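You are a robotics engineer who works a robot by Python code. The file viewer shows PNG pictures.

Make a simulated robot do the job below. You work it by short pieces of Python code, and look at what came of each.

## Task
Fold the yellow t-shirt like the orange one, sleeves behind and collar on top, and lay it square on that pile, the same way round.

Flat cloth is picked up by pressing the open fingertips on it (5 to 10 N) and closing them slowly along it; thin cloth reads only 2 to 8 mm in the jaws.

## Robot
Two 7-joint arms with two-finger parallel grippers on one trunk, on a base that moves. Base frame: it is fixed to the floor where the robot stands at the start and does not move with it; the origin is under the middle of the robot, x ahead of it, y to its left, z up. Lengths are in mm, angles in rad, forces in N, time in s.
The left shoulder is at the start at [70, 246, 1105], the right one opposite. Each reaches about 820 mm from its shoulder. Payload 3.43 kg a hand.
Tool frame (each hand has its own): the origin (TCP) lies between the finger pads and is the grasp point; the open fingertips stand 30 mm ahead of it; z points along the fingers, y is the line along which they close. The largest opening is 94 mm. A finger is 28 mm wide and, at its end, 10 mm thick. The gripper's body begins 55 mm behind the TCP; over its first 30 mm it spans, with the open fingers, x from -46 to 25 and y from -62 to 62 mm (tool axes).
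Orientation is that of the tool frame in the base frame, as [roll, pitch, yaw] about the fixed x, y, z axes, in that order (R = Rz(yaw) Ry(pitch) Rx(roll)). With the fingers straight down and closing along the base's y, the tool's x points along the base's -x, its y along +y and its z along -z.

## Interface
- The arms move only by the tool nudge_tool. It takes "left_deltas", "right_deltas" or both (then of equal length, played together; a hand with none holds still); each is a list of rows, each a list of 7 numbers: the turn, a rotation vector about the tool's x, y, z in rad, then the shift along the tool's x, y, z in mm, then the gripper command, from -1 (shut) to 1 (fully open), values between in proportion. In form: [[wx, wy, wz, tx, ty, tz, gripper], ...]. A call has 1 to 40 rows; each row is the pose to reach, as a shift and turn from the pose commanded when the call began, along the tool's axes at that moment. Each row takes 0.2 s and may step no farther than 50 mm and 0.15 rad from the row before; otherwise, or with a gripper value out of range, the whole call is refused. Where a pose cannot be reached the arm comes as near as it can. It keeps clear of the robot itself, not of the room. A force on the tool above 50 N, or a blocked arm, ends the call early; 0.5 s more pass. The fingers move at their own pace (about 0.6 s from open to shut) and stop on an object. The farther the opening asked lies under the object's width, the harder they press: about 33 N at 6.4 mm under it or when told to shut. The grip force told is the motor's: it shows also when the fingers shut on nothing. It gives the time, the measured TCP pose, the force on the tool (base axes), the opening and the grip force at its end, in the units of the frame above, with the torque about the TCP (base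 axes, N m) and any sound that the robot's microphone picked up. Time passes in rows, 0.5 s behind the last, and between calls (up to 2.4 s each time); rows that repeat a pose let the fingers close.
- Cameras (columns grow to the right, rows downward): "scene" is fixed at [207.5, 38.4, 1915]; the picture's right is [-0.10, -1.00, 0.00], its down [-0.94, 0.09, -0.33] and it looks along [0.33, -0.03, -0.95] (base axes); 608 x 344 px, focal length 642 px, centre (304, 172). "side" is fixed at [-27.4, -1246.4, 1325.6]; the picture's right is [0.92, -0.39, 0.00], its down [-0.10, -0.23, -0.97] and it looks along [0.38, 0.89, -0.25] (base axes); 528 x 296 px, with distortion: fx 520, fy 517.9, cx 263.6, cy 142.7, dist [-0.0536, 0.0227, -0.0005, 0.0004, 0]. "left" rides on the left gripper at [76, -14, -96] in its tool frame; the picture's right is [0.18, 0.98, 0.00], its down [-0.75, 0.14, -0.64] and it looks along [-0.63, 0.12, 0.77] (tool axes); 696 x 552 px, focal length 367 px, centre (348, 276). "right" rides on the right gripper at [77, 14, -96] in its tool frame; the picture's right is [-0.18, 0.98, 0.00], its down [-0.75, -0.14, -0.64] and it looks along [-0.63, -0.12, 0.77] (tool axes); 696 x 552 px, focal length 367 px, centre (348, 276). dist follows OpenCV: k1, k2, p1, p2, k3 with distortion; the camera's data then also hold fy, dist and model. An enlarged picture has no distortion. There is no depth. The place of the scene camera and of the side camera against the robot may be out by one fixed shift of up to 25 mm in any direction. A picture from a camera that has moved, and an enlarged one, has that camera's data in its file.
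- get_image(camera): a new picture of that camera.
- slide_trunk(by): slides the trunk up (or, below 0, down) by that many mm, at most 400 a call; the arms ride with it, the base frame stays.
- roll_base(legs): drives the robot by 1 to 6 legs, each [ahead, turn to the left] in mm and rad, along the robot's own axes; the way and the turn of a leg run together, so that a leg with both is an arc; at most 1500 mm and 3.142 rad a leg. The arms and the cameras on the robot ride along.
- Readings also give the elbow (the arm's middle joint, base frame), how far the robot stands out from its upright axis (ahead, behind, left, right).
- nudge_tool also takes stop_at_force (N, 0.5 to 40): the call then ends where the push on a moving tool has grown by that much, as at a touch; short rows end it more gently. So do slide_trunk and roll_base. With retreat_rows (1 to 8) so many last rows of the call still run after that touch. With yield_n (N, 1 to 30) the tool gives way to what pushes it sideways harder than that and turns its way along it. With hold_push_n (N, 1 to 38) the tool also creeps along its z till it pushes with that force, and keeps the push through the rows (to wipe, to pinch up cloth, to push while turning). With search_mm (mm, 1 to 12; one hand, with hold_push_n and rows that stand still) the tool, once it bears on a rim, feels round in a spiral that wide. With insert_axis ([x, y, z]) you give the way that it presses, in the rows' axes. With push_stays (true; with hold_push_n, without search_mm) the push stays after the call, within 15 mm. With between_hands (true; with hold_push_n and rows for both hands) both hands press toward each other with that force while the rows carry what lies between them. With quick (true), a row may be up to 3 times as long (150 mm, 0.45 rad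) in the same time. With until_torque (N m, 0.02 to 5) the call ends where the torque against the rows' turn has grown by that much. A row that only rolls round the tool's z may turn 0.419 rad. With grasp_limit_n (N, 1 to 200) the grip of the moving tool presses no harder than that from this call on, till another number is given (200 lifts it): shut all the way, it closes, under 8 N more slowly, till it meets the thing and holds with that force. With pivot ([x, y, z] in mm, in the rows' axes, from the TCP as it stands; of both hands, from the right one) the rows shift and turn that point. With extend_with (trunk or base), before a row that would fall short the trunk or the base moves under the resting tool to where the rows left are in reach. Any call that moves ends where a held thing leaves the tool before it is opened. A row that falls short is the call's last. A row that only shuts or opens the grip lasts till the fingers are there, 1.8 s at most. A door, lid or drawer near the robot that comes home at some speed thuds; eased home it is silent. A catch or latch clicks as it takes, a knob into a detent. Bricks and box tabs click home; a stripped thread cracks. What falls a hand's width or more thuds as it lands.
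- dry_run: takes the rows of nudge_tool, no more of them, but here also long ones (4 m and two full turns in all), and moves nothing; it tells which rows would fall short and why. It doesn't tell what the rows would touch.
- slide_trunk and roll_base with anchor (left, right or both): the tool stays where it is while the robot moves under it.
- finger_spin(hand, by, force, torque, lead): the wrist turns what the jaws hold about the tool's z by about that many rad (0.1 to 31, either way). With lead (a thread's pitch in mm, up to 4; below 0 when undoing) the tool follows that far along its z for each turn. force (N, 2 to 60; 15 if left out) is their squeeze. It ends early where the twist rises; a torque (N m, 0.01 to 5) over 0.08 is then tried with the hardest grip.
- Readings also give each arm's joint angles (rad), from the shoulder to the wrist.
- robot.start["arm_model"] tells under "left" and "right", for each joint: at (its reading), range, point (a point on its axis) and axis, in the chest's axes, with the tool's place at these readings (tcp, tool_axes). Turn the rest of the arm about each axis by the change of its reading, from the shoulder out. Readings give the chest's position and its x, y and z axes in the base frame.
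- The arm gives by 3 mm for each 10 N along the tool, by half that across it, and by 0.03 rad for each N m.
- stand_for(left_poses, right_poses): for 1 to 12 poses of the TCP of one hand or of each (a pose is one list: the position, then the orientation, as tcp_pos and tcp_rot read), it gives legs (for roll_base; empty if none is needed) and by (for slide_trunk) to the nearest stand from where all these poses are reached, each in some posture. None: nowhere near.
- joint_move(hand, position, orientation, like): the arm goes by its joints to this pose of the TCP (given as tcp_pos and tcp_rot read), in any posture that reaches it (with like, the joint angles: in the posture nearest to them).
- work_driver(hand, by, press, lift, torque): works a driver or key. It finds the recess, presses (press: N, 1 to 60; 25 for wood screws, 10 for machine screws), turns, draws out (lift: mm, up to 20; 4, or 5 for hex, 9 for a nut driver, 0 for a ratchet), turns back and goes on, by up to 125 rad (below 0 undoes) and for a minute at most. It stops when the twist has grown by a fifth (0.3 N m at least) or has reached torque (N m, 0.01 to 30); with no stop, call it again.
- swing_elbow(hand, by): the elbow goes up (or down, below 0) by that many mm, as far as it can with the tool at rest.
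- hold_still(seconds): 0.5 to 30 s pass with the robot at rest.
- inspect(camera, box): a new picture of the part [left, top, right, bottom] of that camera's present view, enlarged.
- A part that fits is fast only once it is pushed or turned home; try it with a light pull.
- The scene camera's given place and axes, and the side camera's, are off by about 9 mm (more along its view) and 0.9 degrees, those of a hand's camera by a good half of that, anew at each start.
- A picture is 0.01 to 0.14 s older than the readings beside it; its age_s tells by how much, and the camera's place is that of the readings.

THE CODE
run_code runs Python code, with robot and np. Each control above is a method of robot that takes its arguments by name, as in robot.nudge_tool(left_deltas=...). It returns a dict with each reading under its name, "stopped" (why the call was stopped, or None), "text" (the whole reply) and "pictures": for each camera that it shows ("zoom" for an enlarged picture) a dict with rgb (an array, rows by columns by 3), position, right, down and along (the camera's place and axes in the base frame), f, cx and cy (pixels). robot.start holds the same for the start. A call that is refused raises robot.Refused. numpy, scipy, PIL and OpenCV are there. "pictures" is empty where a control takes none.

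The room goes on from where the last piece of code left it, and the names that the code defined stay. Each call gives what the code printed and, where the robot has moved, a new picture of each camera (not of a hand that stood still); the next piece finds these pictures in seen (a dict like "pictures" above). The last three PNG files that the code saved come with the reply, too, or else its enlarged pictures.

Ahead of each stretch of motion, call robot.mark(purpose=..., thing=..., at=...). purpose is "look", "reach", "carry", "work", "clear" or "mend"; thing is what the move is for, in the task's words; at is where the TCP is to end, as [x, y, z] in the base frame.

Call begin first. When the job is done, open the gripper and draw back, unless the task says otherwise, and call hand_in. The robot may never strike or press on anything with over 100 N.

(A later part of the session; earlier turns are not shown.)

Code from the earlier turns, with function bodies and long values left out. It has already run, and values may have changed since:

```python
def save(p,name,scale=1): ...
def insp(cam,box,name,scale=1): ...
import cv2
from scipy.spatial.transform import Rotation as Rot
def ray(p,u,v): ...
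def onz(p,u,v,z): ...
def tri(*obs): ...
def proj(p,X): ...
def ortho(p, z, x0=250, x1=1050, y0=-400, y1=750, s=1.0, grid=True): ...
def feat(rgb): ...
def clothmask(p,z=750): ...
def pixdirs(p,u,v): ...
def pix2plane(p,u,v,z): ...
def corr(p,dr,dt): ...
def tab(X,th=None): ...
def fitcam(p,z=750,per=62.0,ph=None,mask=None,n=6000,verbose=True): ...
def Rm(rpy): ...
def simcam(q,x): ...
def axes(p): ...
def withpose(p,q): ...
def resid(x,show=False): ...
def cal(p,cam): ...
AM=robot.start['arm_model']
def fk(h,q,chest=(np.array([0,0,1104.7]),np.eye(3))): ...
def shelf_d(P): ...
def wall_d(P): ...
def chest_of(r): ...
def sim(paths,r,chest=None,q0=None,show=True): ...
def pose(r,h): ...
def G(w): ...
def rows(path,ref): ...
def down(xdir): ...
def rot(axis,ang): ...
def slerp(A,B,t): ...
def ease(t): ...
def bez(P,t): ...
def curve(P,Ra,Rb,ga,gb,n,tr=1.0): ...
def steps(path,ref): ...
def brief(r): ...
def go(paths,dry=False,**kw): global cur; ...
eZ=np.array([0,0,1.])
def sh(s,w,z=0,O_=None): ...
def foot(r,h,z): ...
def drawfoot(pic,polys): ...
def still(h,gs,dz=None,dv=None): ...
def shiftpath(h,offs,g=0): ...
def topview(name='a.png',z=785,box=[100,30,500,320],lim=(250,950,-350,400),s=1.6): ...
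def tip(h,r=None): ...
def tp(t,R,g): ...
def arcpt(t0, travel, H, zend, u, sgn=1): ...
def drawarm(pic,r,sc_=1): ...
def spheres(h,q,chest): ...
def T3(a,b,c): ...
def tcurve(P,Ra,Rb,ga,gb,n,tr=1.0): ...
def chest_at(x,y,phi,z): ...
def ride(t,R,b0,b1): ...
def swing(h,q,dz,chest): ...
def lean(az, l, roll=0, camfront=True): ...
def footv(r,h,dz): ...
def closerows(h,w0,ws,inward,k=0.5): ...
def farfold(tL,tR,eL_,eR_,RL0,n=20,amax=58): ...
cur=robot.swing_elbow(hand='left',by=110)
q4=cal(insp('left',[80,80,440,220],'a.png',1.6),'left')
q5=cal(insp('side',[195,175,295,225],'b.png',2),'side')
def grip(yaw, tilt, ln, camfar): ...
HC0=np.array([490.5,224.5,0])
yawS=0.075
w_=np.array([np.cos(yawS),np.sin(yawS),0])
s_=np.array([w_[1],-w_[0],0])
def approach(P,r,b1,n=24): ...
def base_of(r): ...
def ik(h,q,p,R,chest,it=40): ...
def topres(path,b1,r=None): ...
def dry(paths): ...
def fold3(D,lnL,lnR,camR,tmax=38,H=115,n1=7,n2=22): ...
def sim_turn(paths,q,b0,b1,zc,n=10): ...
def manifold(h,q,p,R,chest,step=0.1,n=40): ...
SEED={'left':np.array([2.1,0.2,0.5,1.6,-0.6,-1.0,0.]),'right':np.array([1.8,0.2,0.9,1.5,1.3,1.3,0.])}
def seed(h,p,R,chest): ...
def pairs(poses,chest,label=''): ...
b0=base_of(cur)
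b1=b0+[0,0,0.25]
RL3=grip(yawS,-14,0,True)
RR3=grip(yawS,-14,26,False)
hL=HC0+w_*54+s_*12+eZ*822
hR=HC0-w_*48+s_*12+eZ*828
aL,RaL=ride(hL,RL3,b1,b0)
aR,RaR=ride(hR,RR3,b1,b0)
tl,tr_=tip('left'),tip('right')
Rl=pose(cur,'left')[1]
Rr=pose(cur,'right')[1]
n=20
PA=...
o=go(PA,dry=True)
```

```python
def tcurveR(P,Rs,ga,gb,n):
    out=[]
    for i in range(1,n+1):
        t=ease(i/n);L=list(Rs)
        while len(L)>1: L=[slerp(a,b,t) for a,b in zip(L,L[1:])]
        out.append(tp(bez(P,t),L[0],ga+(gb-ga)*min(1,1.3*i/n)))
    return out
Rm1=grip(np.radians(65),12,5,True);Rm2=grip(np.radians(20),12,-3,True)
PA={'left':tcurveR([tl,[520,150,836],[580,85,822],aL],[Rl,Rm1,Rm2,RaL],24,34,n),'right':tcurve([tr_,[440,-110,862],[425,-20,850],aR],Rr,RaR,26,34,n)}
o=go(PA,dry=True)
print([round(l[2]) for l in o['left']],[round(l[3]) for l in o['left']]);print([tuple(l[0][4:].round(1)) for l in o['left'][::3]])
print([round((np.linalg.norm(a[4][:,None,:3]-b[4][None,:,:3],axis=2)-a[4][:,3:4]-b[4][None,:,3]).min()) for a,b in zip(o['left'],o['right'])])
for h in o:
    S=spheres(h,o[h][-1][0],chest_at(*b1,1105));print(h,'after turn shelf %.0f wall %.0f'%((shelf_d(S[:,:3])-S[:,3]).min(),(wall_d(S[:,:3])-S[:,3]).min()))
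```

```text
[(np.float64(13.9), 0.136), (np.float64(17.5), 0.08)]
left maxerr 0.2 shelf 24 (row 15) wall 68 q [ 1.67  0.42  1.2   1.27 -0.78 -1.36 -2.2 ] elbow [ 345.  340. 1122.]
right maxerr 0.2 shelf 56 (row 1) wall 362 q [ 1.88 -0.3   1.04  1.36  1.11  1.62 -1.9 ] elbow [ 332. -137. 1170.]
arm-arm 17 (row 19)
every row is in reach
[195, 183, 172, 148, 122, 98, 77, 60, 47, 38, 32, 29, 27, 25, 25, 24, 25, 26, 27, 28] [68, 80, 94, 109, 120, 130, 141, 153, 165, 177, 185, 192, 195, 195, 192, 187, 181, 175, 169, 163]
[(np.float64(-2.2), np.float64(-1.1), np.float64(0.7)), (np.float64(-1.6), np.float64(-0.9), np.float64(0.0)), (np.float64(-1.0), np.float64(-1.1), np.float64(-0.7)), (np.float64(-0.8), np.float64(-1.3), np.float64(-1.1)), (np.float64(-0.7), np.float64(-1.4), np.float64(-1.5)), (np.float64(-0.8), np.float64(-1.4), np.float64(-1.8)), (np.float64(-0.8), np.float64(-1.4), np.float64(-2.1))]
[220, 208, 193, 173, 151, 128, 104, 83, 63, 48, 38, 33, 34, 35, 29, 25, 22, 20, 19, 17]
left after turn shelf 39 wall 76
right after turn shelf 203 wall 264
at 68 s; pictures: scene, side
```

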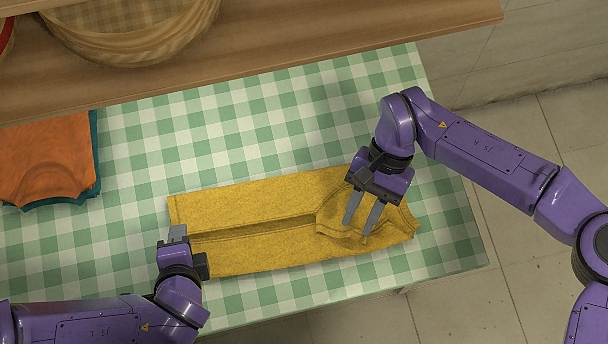

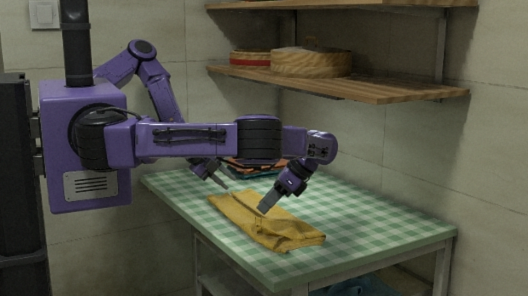

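```python
HC0=np.array([488.2,224,0]);RR3=grip(yawS,-14,30,False)
hL=HC0+w_*52+s_*10+eZ*820;hR=HC0-w_*48+s_*10+eZ*828
aL,RaL=ride(hL,RL3,b1,b0);aR,RaR=ride(hR,RR3,b1,b0)
PA={'left':tcurveR([tl,[520,150,836],[580,85,821],aL],[Rl,Rm1,Rm2,RaL],24,34,n),'right':tcurve([tr_,[440,-110,862],[425,-20,850],aR],Rr,RaR,26,34,n)}
o=sim(PA,cur)
robot.mark(purpose='reach',thing='yellow t-shirt (hem corners)',at=list(map(float,HC0+w_*52+s_*10+eZ*815)))
go(PA)
S=spheres('left',cur['left_joint angles'],chest_at(*b1,1105));wl=(wall_d(S[:,:3])-S[:,3]).min();print('wall after turn',wl)
if cur['stopped'] is None and wl>30:
    cur=robot.roll_base(legs=[[0,0.25]]);brief(cur);print(cur['robot x, y, heading'],cur['chest position'],cur['chest axes'])
```

```text
left maxerr 0.2 shelf 27 (row 14) wall 68 q [ 1.68  0.44  1.2   1.29 -0.79 -1.35 -2.2 ] elbow [ 344.  344. 1122.]
right maxerr 0.2 shelf 56 (row 1) wall 357 q [ 1.89 -0.32  1.02  1.39  1.06  1.62 -1.83] elbow [ 328. -131. 1174.]
arm-arm 28 (row 19)
stopped: None t 72.4
left tip [578.6  77.6 820. ] F [0.0, 0.3, -0.4] w 33.3 gf 0.1 elbow [344.0, 344.1, 1123.0] q [1.681, 0.436, 1.194, 1.292, -0.78, -1.349, -2.203]
   shelf 30 wall 159
right tip [478.9  94.9 827.4] F [-0.3, 1.7, -0.5] w 32.7 gf 0.1 elbow [327.0, -129.0, 1173.0] q [1.894, -0.326, 1.019, 1.384, 1.066, 1.62, -1.836]
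   shelf 188 wall 356
wall after turn 72.71334130206634
stopped: None t 74.0
left tip [541.2 218.8 820.7] F [0.0, -0.3, -0.4] w 33.3 gf 0.1 elbow [248.0, 418.0, 1123.0] q [1.682, 0.436, 1.192, 1.292, -0.778, -1.351, -2.203]
   shelf 44 wall 72
right tip [440.7 210.8 827.7] F [0.6, 1.7, -0.6] w 32.7 gf 0.1 elbow [349.0, -45.0, 1174.0] q [1.894, -0.325, 1.021, 1.384, 1.066, 1.618, -1.836]
   shelf 208 wall 261
[-0.2, 1.9, 0.249] [-0.1, 0.5, 1103.7] [[0.969, 0.247, -0.0001], [-0.247, 0.969, -0.0005], [-0.0001, 0.0005, 1.0]]
at 74 s; pictures: scene, right, left, side
```

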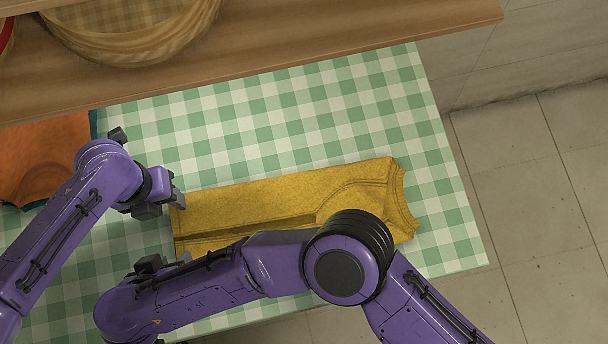

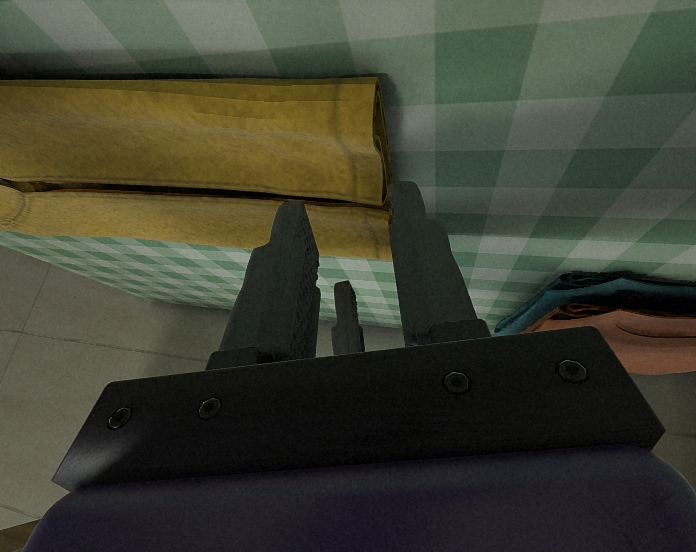

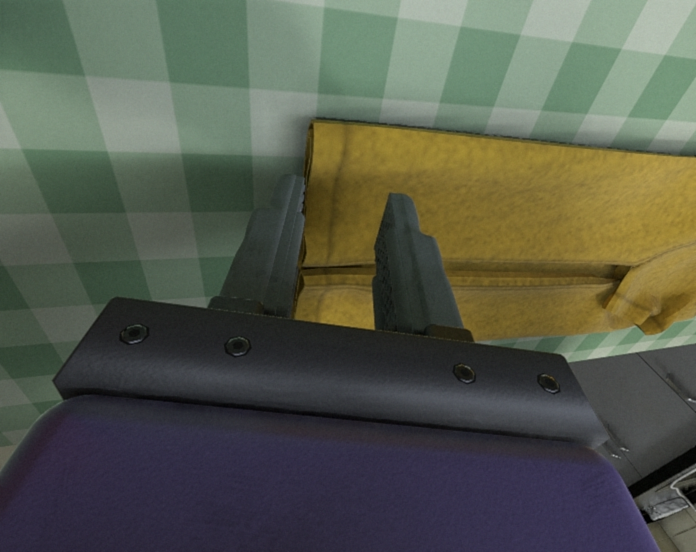

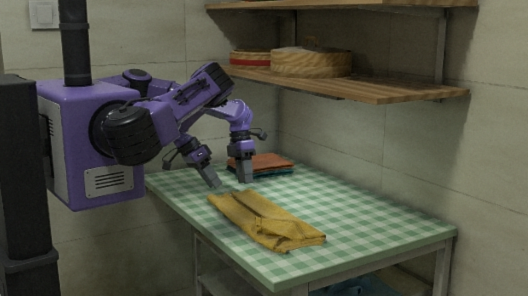

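```python
ims=[]
for h,dz,box in (('left',36,[200,70,480,290]),('right',37,[220,30,500,250])):
    p=cal(robot.inspect(camera=h,box=box)['pictures']['zoom'],h);im=drawfoot(p,footv(cur,h,dz))
    for X in ([410.8,217.7,788.1],[565.6,230.3,793],[479.2,218.8,796.1],[490.7,222.2,792.7]):
        u,v=proj(p,np.array(X))[0];cv2.circle(im,(int(u),int(v)),4,(0,0,255),1)
    ims.append(im)
    print(h,[f.round(1).tolist() for f in footv(cur,h,dz)])
save(np.hstack(ims),'a.png');topview('b.png');
```

```text
left [[[553.9, 235.9, 780.6], [526.0, 233.8, 780.6], [525.2, 243.5, 778.2], [553.1, 245.6, 778.2]], [[556.4, 203.8, 788.8], [528.4, 201.6, 788.8], [529.2, 191.9, 791.2], [557.1, 194.1, 791.2]]]
right [[[429.8, 192.4, 787.9], [453.8, 197.6, 801.5], [454.5, 187.9, 803.9], [430.5, 182.7, 790.4]], [[427.5, 224.0, 779.9], [451.5, 229.2, 793.4], [450.8, 238.9, 791.0], [426.8, 233.7, 777.4]]]
at 74 s; pictures: a.png, b.png
```

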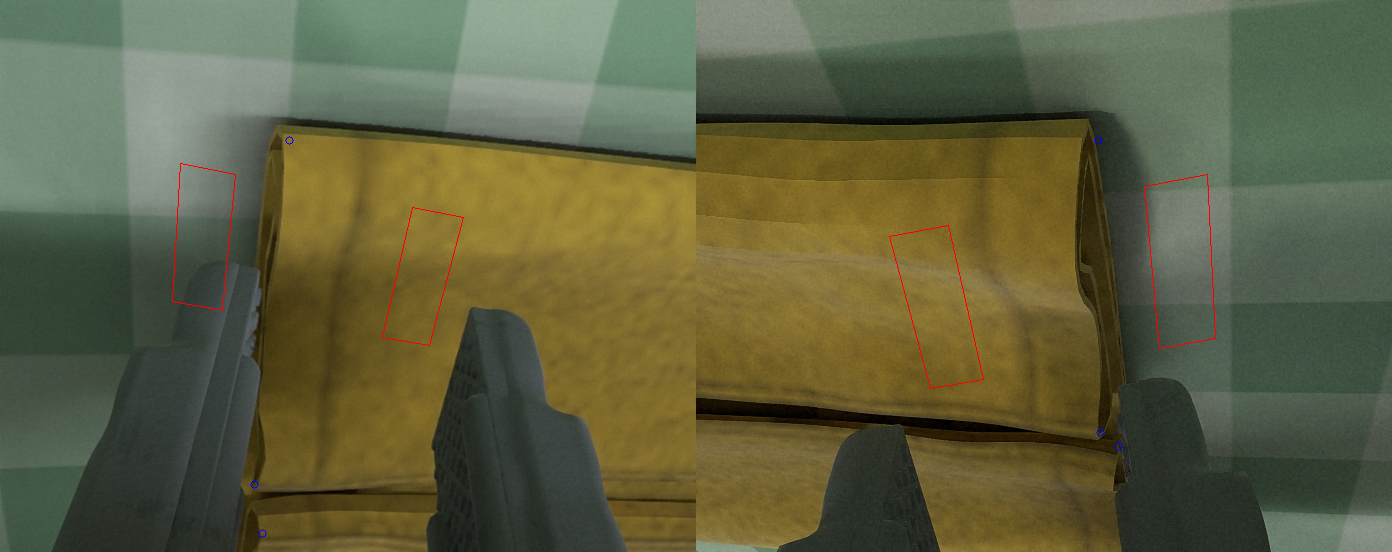

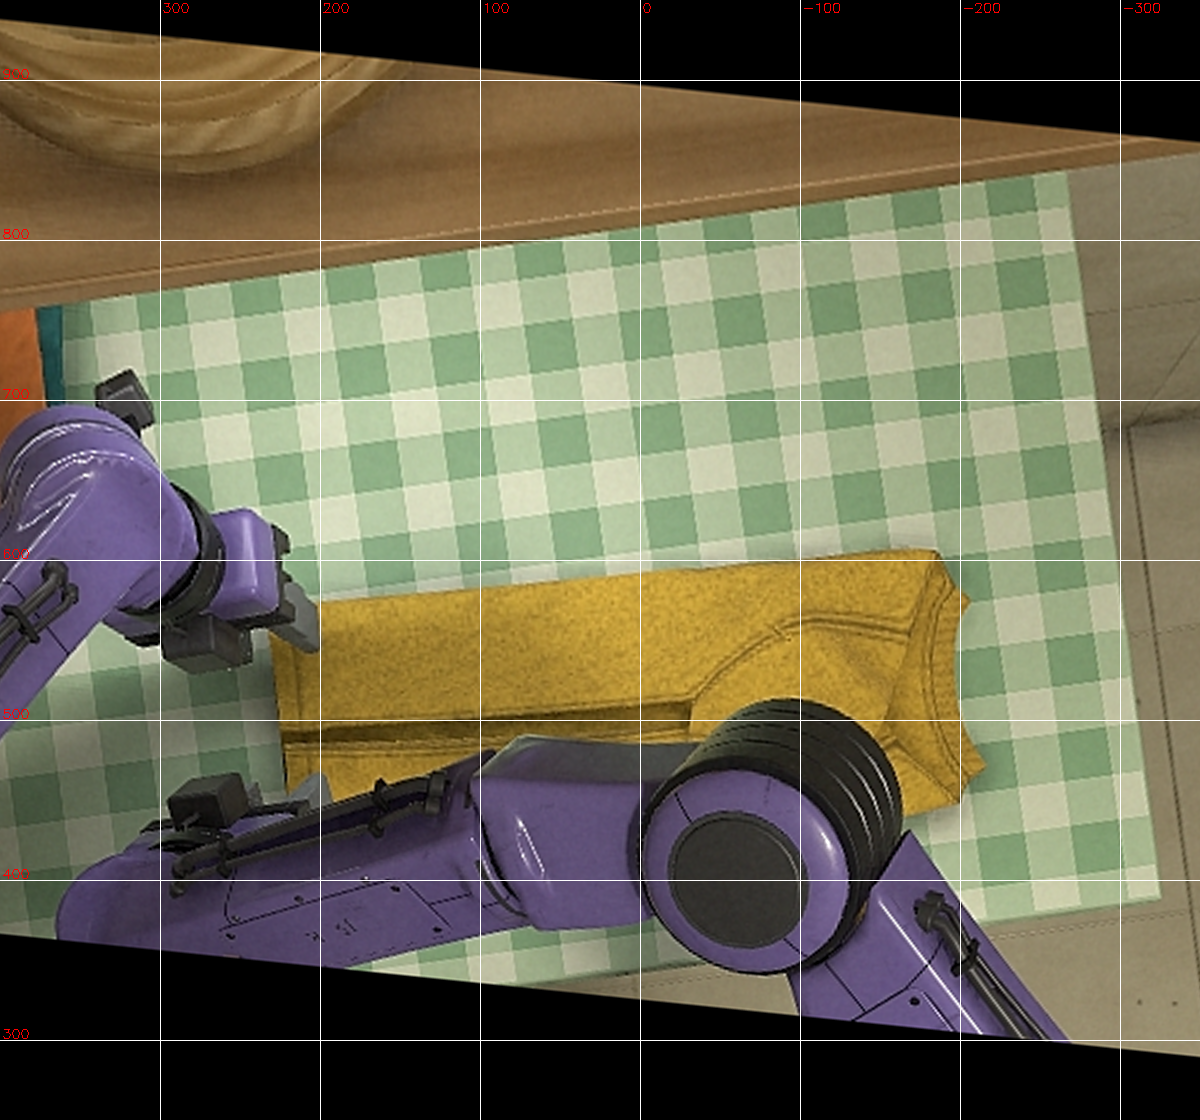

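```python
tl,tr_=tip('left'),tip('right')
aL=tl+s_*2;aL[2]=787;aR=tr_+s_*2.5-w_*1;aR[2]=793
go({'left':tcurve([tl,aL+eZ*14,aL],pose(cur,'left')[1],RL3,34,34,5),'right':tcurve([tr_,aR+eZ*14,aR],pose(cur,'right')[1],RR3,34,34,5)})
def closerows(h,w0,ws,inward,k=0.5):
    p,R=pose(cur,h);d=R[:,1]*np.sign(R[:,1]@inward)
    dh=d-eZ*d[2]*0.5
    return [(p+dh*(w0-w)*k,R,w) for w in ws]
ws=[34,34,34,34,30.5,27,23.5,20,16.5,13,9.5,6,0,0,0]
if cur['stopped'] is None:
    go({'left':closerows('left',34,ws,s_,0.35),'right':closerows('right',34,ws,s_,0.35)},hold_push_n=6)
insp('left',[220,80,480,300],'a.png',1.2);insp('right',[220,80,480,300],'b.png',1.2);insp('side',[195,175,295,225],'c.png',2);
```

```text
stopped: None t 75.7
left tip [541.5 216.8 786.9] F [0.4, -0.4, -0.5] w 33.3 gf 0.0 elbow [252.0, 412.0, 1107.0] q [1.623, 0.412, 1.175, 1.257, -0.819, -1.288, -2.241]
   shelf 74 wall 79
right tip [439.7 208.3 792.7] F [0.2, 0.9, 0.7] w 32.4 gf 0.1 elbow [355.0, -43.0, 1144.0] q [1.78, -0.326, 1.005, 1.354, 0.967, 1.623, -1.808]
   shelf 201 wall 263
stopped: None t 79.0
left tip [542.4 205.1 783.7] F [-0.5, 3.4, 4.3] w 4.2 gf 7.3 elbow [258.0, 403.0, 1107.0] q [1.623, 0.375, 1.162, 1.243, -0.824, -1.276, -2.222]
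   shelf 77 wall 88
right tip [443.5 196.7 790.5] F [-0.5, 4.0, 3.9] w 3.3 gf 13.6 elbow [363.0, -53.0, 1147.0] q [1.787, -0.283, 0.998, 1.414, 0.951, 1.602, -1.778]
   shelf 196 wall 277
at 79 s; pictures: scene, right, left, side, a.png, b.png, c.png
```

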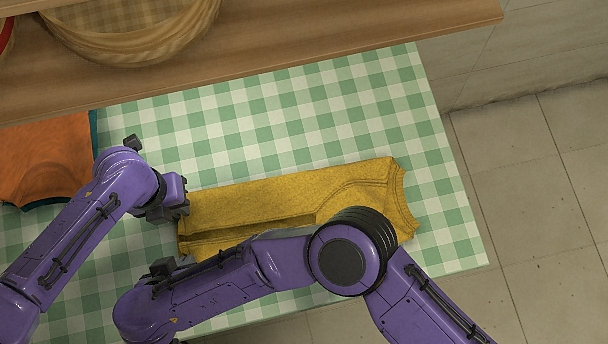

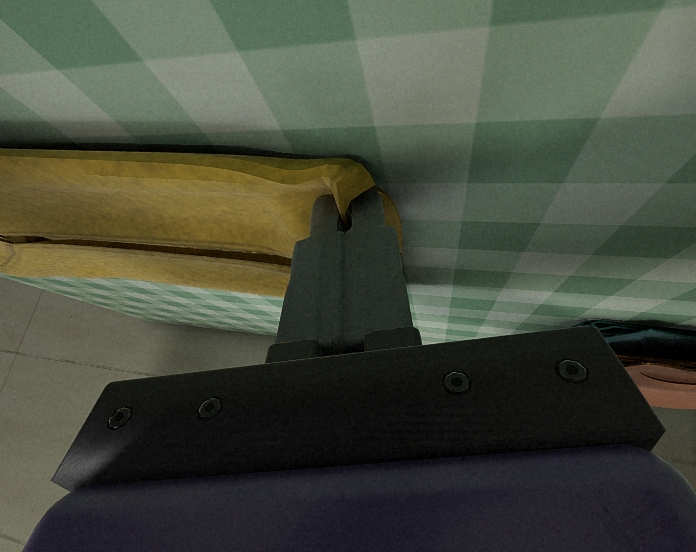

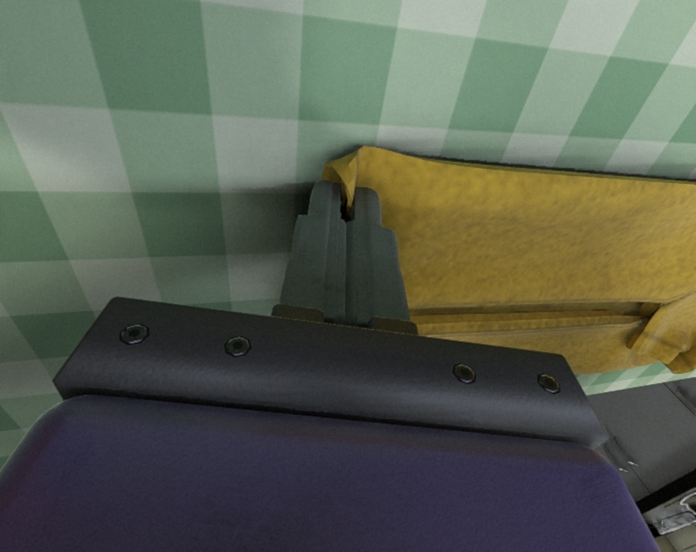

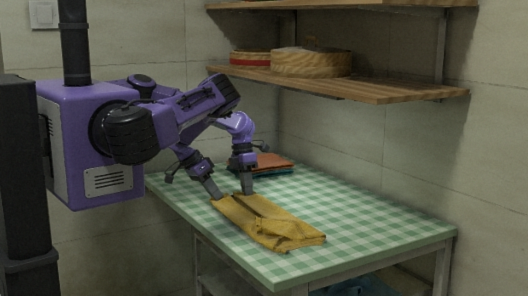

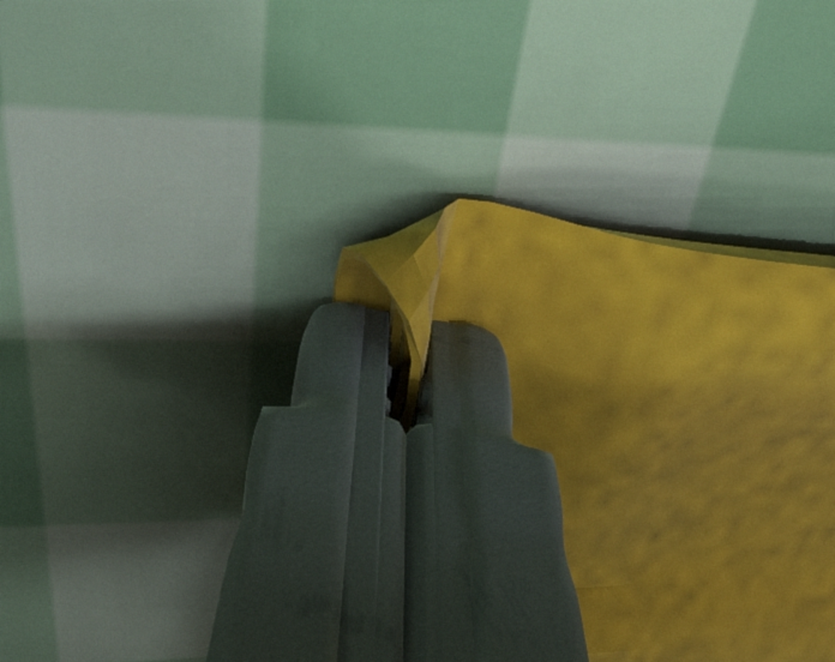

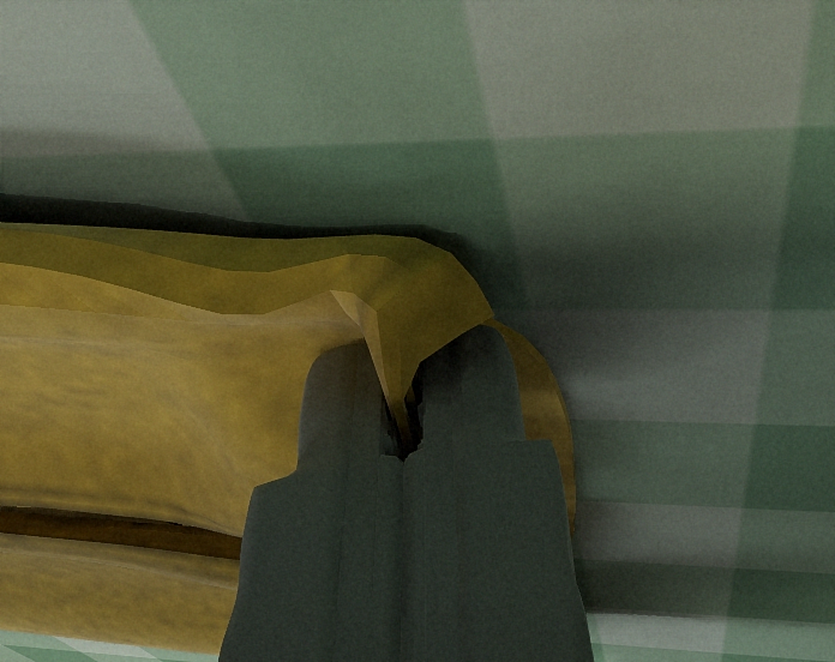

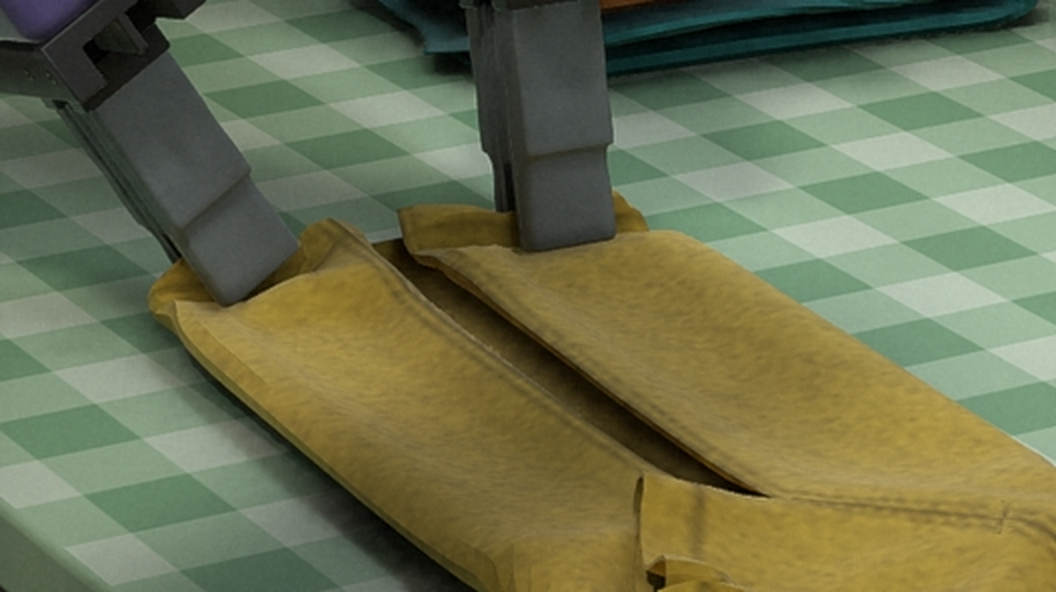

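```python
T3_={h:tip(h) for h in ('left','right')}
def fold3(D,lnL,lnR,tmax=36,H=112,n1=8,n2=22,trav=405):
    P={'left':[],'right':[]}
    for h,ln,cf in (('left',lnL,True),('right',lnR,False)):
        t0=T3_[h]
        for i in range(1,n1+1):
            k=ease(i/n1);P[h].append(tp(t0-s_*D*k+eZ*24*min(1,2.5*k),grip(yawS,-14+30*k,ln[0],cf),0))
        t1=t0-s_*D+eZ*24
        for u in np.linspace(0,1,n2+1)[1:]:
            a=np.pi*u;k=0.5*(1-np.cos(a))/2+0.5*u
            P[h].append(tp(t1+s_*trav*k+eZ*(H*np.sin(a)**1.2+14*u),grip(yawS,16+(tmax-16)*min(1,1.25*u),ln[0]+(ln[1]-ln[0])*min(1,2.5*u),cf),0))
    return P
F3=fold3(110,(0,14),(30,38));isw=18
def aa(o): return [round((np.linalg.norm(a[4][:,None,:3]-b[4][None,:,:3],axis=2)-a[4][:,3:4]-b[4][None,:,3]).min()) for a,b in zip(o['left'],o['right'])]
o2=go({h:F3[h][:isw+1] for h in F3},dry=True);print([round(l[2]) for l in o2['left']],aa(o2))
b1=base_of(cur);b2=b1+[0,0,-0.52]
q=sim_turn({h:F3[h][isw] for h in F3},{h:o2[h][-1][0] for h in o2},b1,b2,1104)
o3=sim({h:F3[h][isw:] for h in F3},cur,chest=chest_at(*b2,1104),q0=q);print([round(l[2]) for l in o3['left']],aa(o3))
```

```text
[(np.float64(24.2), 0.081), (np.float64(24.2), 0.081)]
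left maxerr 0.2 shelf 36 (row 18) wall 87 q [ 2.02 -0.22  1.    1.15 -0.78 -1.8  -1.6 ] elbow [ 276.  235. 1210.]
right maxerr 0.2 shelf 171 (row 12) wall 224 q [ 2.    0.59  1.15  2.33  0.48  1.3  -1.14] elbow [ 392. -296. 1202.]
arm-arm 26 (row 18)
every row is in reach
[70, 62, 52, 49, 50, 52, 54, 57, 51, 44, 39, 37, 37, 40, 44, 47, 40, 37, 36] [35, 34, 32, 31, 31, 31, 31, 30, 33, 35, 36, 37, 38, 38, 39, 36, 32, 29, 26]
turn err 0.0 {'left': array([ 2.33,  0.45,  0.69,  1.84, -0.81, -1.73, -1.3 ]), 'right': array([ 1.86,  0.02,  1.33,  1.88,  0.69,  1.03, -1.38])}
left maxerr 0.0 shelf 36 (row 0) wall 236 q [ 1.74 -0.3   0.72  0.83 -0.57 -1.95 -1.29] elbow [ 366.   48. 1129.]
right maxerr 0.0 shelf 192 (row 0) wall 446 q [ 1.61  0.7   1.12  2.09  0.45  0.55 -1.41] elbow [ 186. -479. 1100.]
arm-arm 36 (row 11)
[36, 38, 43, 50, 60, 72, 80, 88, 96, 105, 114, 122] [41, 41, 41, 41, 41, 41, 41, 41, 41, 41, 39, 36]
at 79 s; pictures: scene, side
```

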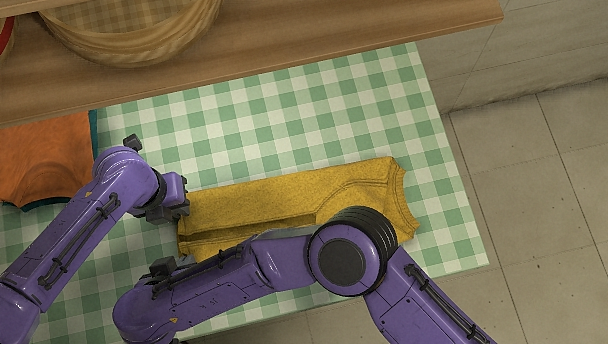

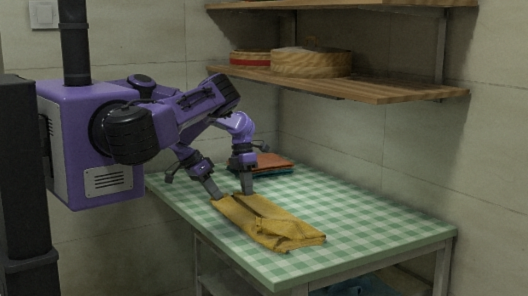

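```python
robot.mark(purpose='work',thing='yellow t-shirt (fold it in half, hem onto collar)',at=list(map(float,F3['left'][-1][0])))
go({h:F3[h][:8] for h in F3})
topview('b.png');insp('side',[170,150,380,265],'c.png',2);
```

```text
stopped: None t 81.1
left tip [534.8 313.2 805. ] F [-0.4, -0.1, 1.3] w 3.9 gf 6.2 elbow [262.0, 388.0, 1152.0] q [1.803, 0.309, 0.93, 1.267, -0.937, -1.531, -1.995]
   shelf 59 wall 104
right tip [436.8 303.9 811.6] F [1.2, 0.5, -0.9] w 3.3 gf 13.9 elbow [373.0, -65.0, 1120.0] q [1.67, -0.225, 1.166, 1.382, 0.766, 1.279, -1.419]
   shelf 185 wall 227
at 81 s; pictures: scene, right, left, side, b.png, c.png
```

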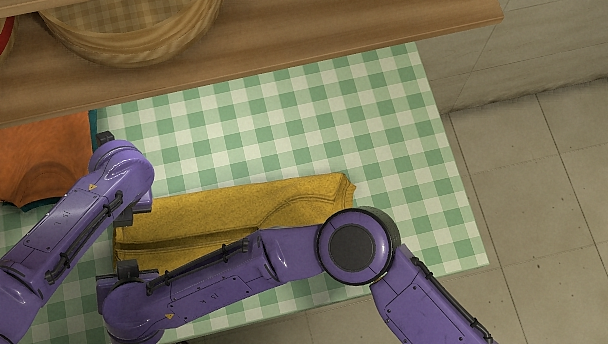

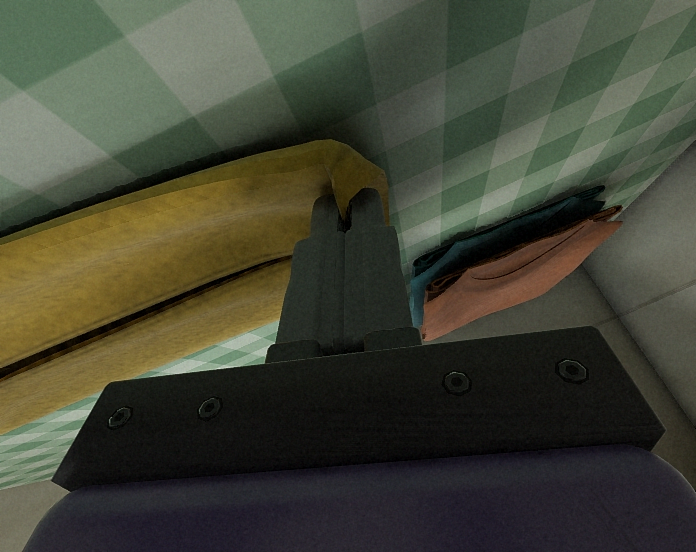

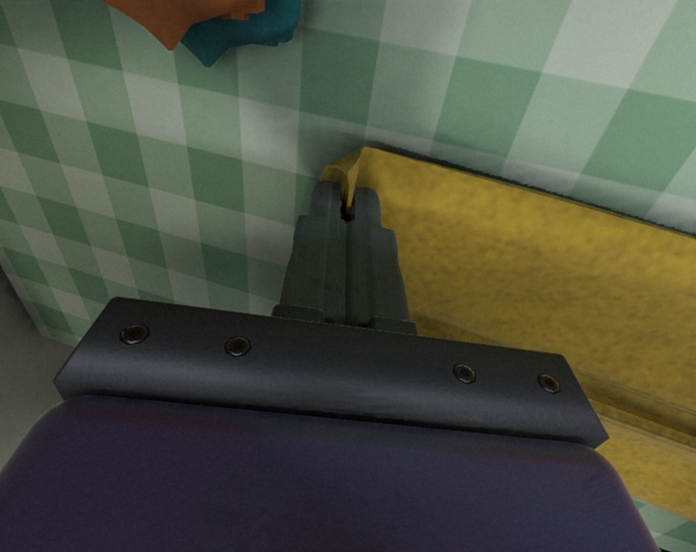

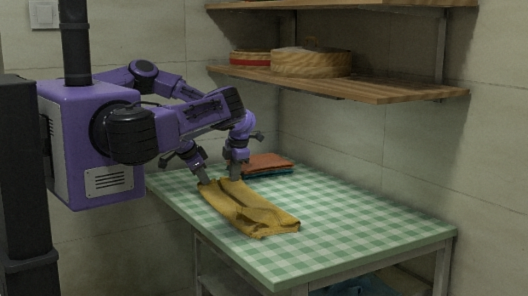

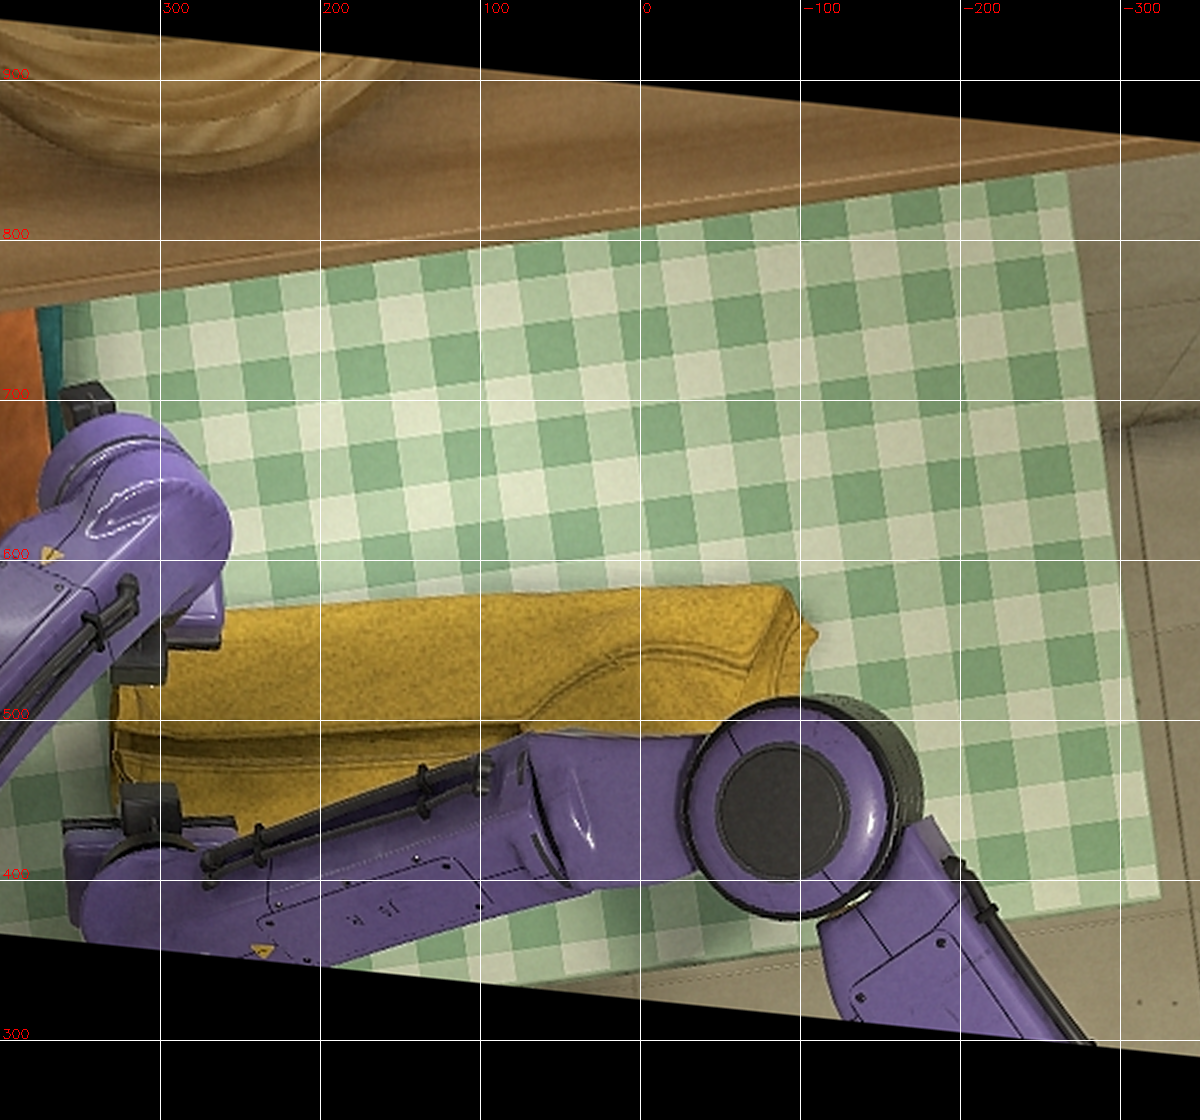

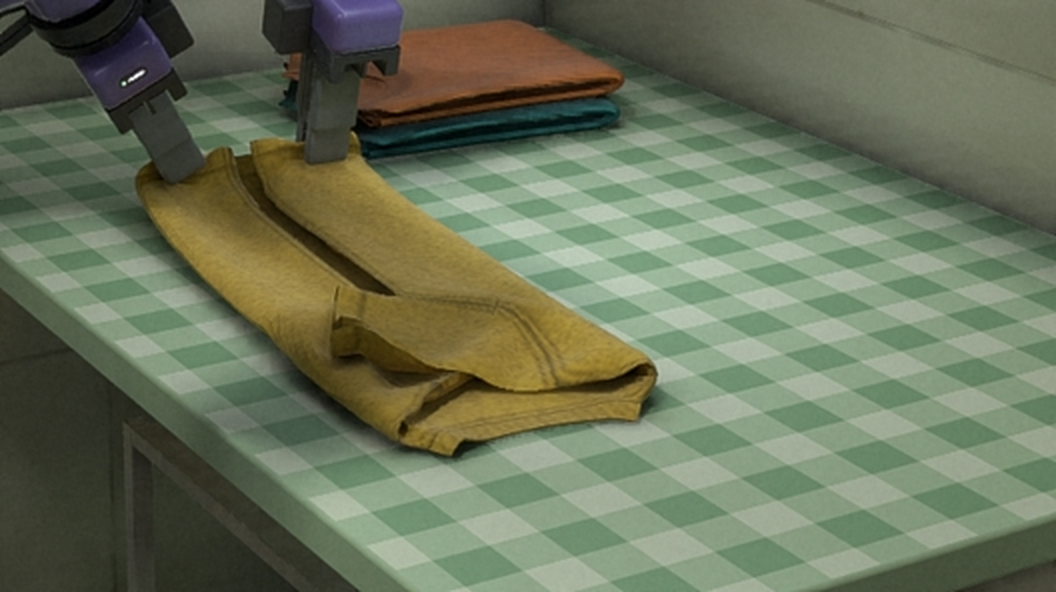

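```python
zz=cal(robot.inspect(camera='side',box=[170,150,380,265])['pictures']['zoom'],'side')
print([onz(zz,u/2,v/2,z).round() for u,v,z in ((452,455,779),(640,419,779),(402,436,786),(657,378,787))])
T4={h:tip(h) for h in ('left','right')}
yaw2=0.047;w2=np.array([np.cos(yaw2),np.sin(yaw2),0]);s2=np.array([w2[1],-w2[0],0])
def arc3(tmax=36,H=112,n2=22,trav=402,dw=0,zend=16):
    P={'left':[],'right':[]}
    for h,ln,cf,sg in (('left',(0,14),True,1),('right',(30,38),False,-1)):
        for u in np.linspace(0,1,n2+1)[1:]:
            a=np.pi*u;k=0.5*(1-np.cos(a))/2+0.5*u
            P[h].append(tp(T4[h]+s2*trav*k+w2*dw*k-s2*sg*1.4*k+eZ*(H*np.sin(a)**1.2+zend*u),grip(yawS+(yaw2-yawS)*u,16+(tmax-16)*min(1,1.25*u),ln[0]+(ln[1]-ln[0])*min(1,2.5*u),cf),0))
    return P
A3=arc3()
go({h:A3[h][:11] for h in A3})
insp('side',[170,130,380,265],'a.png',2)
if cur['stopped'] is None and cur['left_grip_width']>1 and cur['right_grip_width']>1:
    cur=robot.roll_base(legs=[[0,-0.52]],anchor='both');brief(cur);print(cur['robot x, y, heading'])
topview('b.png');insp('side',[170,130,380,265],'c.png',2);
```

```text
[array([ 450., -114.,  779.]), array([ 559., -111.,  779.]), array([429., -97., 786.]), array([584., -82., 787.])]
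stopped: None t 84.0
left tip [544.2 113.3 925.2] F [-0.2, 0.0, 1.6] w 3.9 gf 5.7 elbow [275.0, 237.0, 1216.0] q [2.046, -0.211, 0.991, 1.194, -0.777, -1.777, -1.606]
   shelf 38 wall 217
right tip [445.9 103.4 931. ] F [2.0, 1.9, -0.9] w 3.3 gf 13.8 elbow [393.0, -292.0, 1203.0] q [2.011, 0.569, 1.141, 2.346, 0.459, 1.332, -1.112]
   shelf 198 wall 446
stopped: None t 89.4
left tip [543.8 114.1 924.8] F [0.0, -0.3, 1.4] w 3.9 gf 6.7 elbow [363.0, 272.0, 1274.0] q [2.344, 0.463, 0.686, 1.866, -0.815, -1.714, -1.311]
   shelf 39 wall 232
right tip [445.7 103.7 931.1] F [2.3, -0.1, -1.0] w 3.3 gf 14.0 elbow [278.0, -306.0, 1181.0] q [1.868, 0.014, 1.325, 1.901, 0.66, 1.052, -1.34]
   shelf 198 wall 445
[0.0, 0.3, -0.273]
at 89 s; pictures: scene, right, left, side, a.png, b.png, c.png
```

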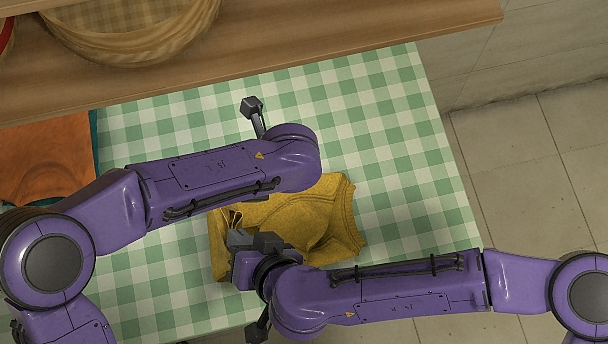

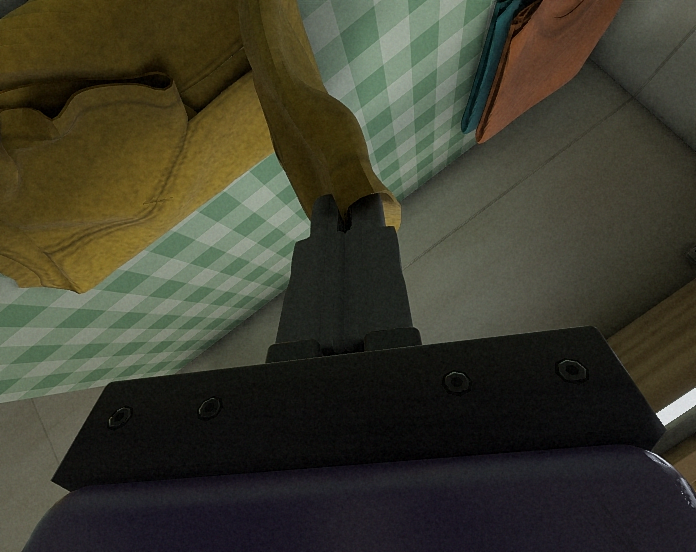

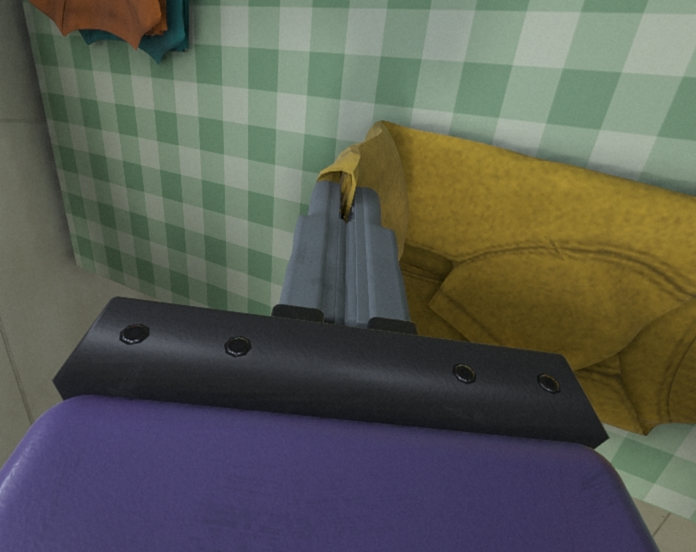

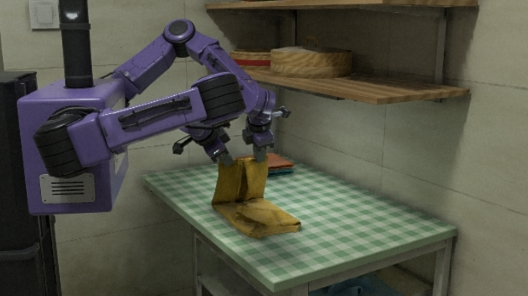

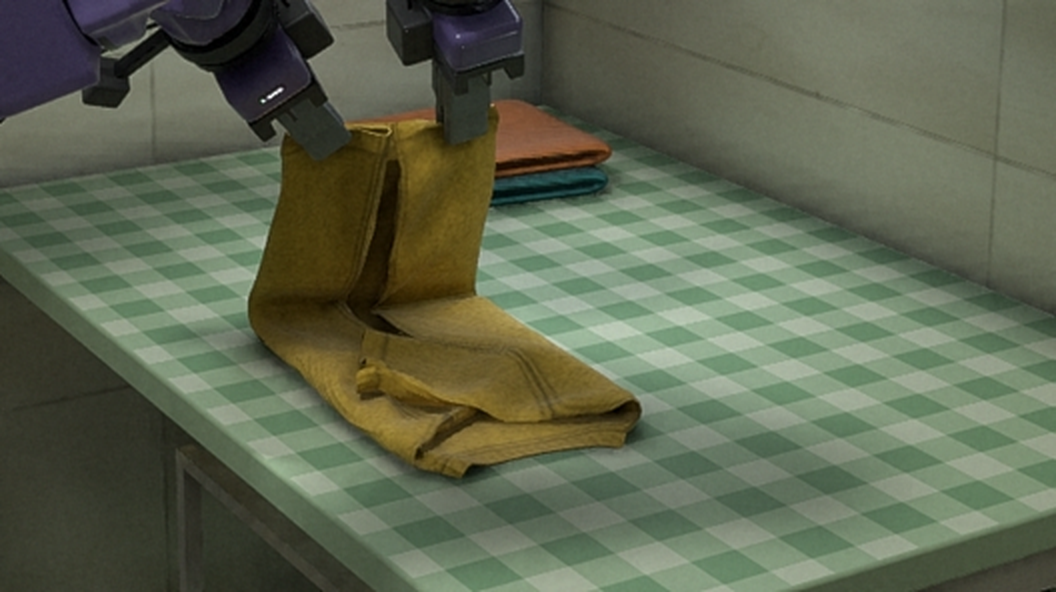

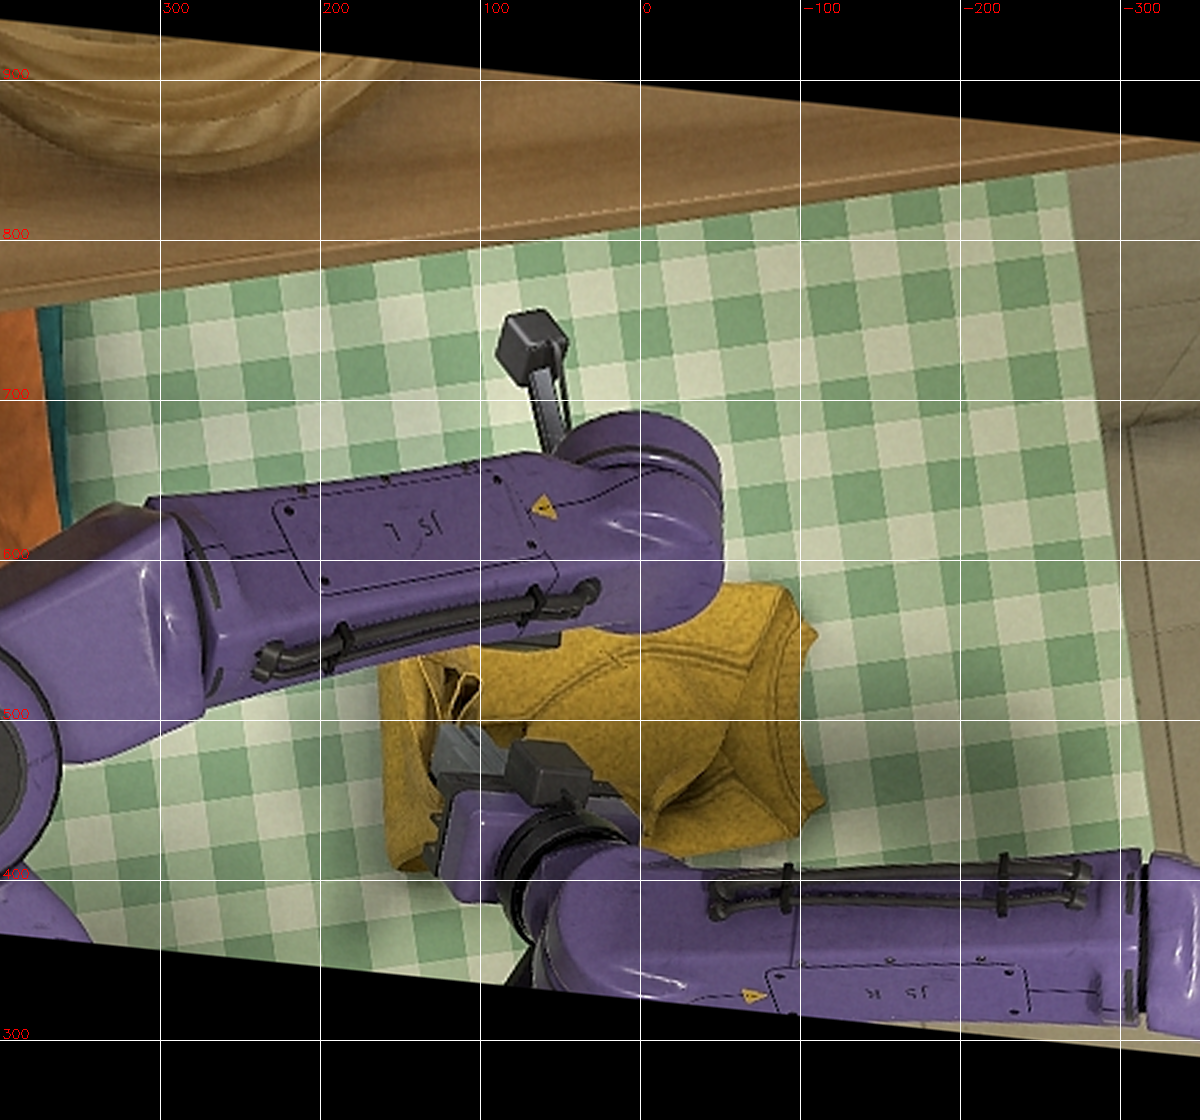

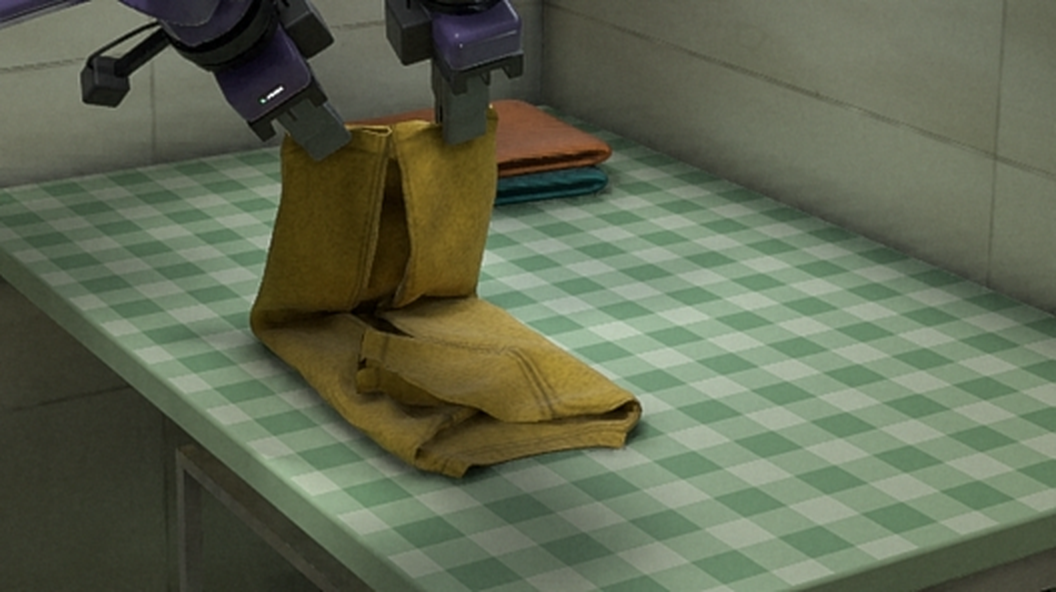

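```python
A3=arc3(dw=3,zend=20)
rest={h:A3[h][11:] for h in A3}
o=go(rest,dry=True)
go(rest)
topview('b.png');insp('side',[200,160,350,250],'c.png',2);
```

```text
[(np.float64(25.1), 0.026), (np.float64(25.4), 0.02)]
left maxerr 0.0 shelf 39 (row 0) wall 256 q [ 1.8  -0.27  0.73  0.94 -0.59 -1.91 -1.28] elbow [ 369.   53. 1143.]
right maxerr 0.0 shelf 196 (row 0) wall 472 q [ 1.62  0.71  1.11  2.14  0.39  0.6  -1.34] elbow [ 186. -482. 1102.]
arm-arm 39 (row 10)
every row is in reach
stopped: None t 92.3
left tip [556.9 -86.2 825.2] F [-0.1, -0.4, 1.7] w 3.9 gf 5.9 elbow [367.0, 51.0, 1146.0] q [1.806, -0.284, 0.703, 0.937, -0.574, -1.897, -1.295]
   shelf 127 wall 314
right tip [458.6 -98.9 831.1] F [1.4, 0.7, -1.8] w 3.3 gf 14.3 elbow [186.0, -482.0, 1101.0] q [1.616, 0.714, 1.108, 2.135, 0.38, 0.606, -1.346]
   shelf 262 wall 660
at 92 s; pictures: scene, right, left, side, b.png, c.png
```

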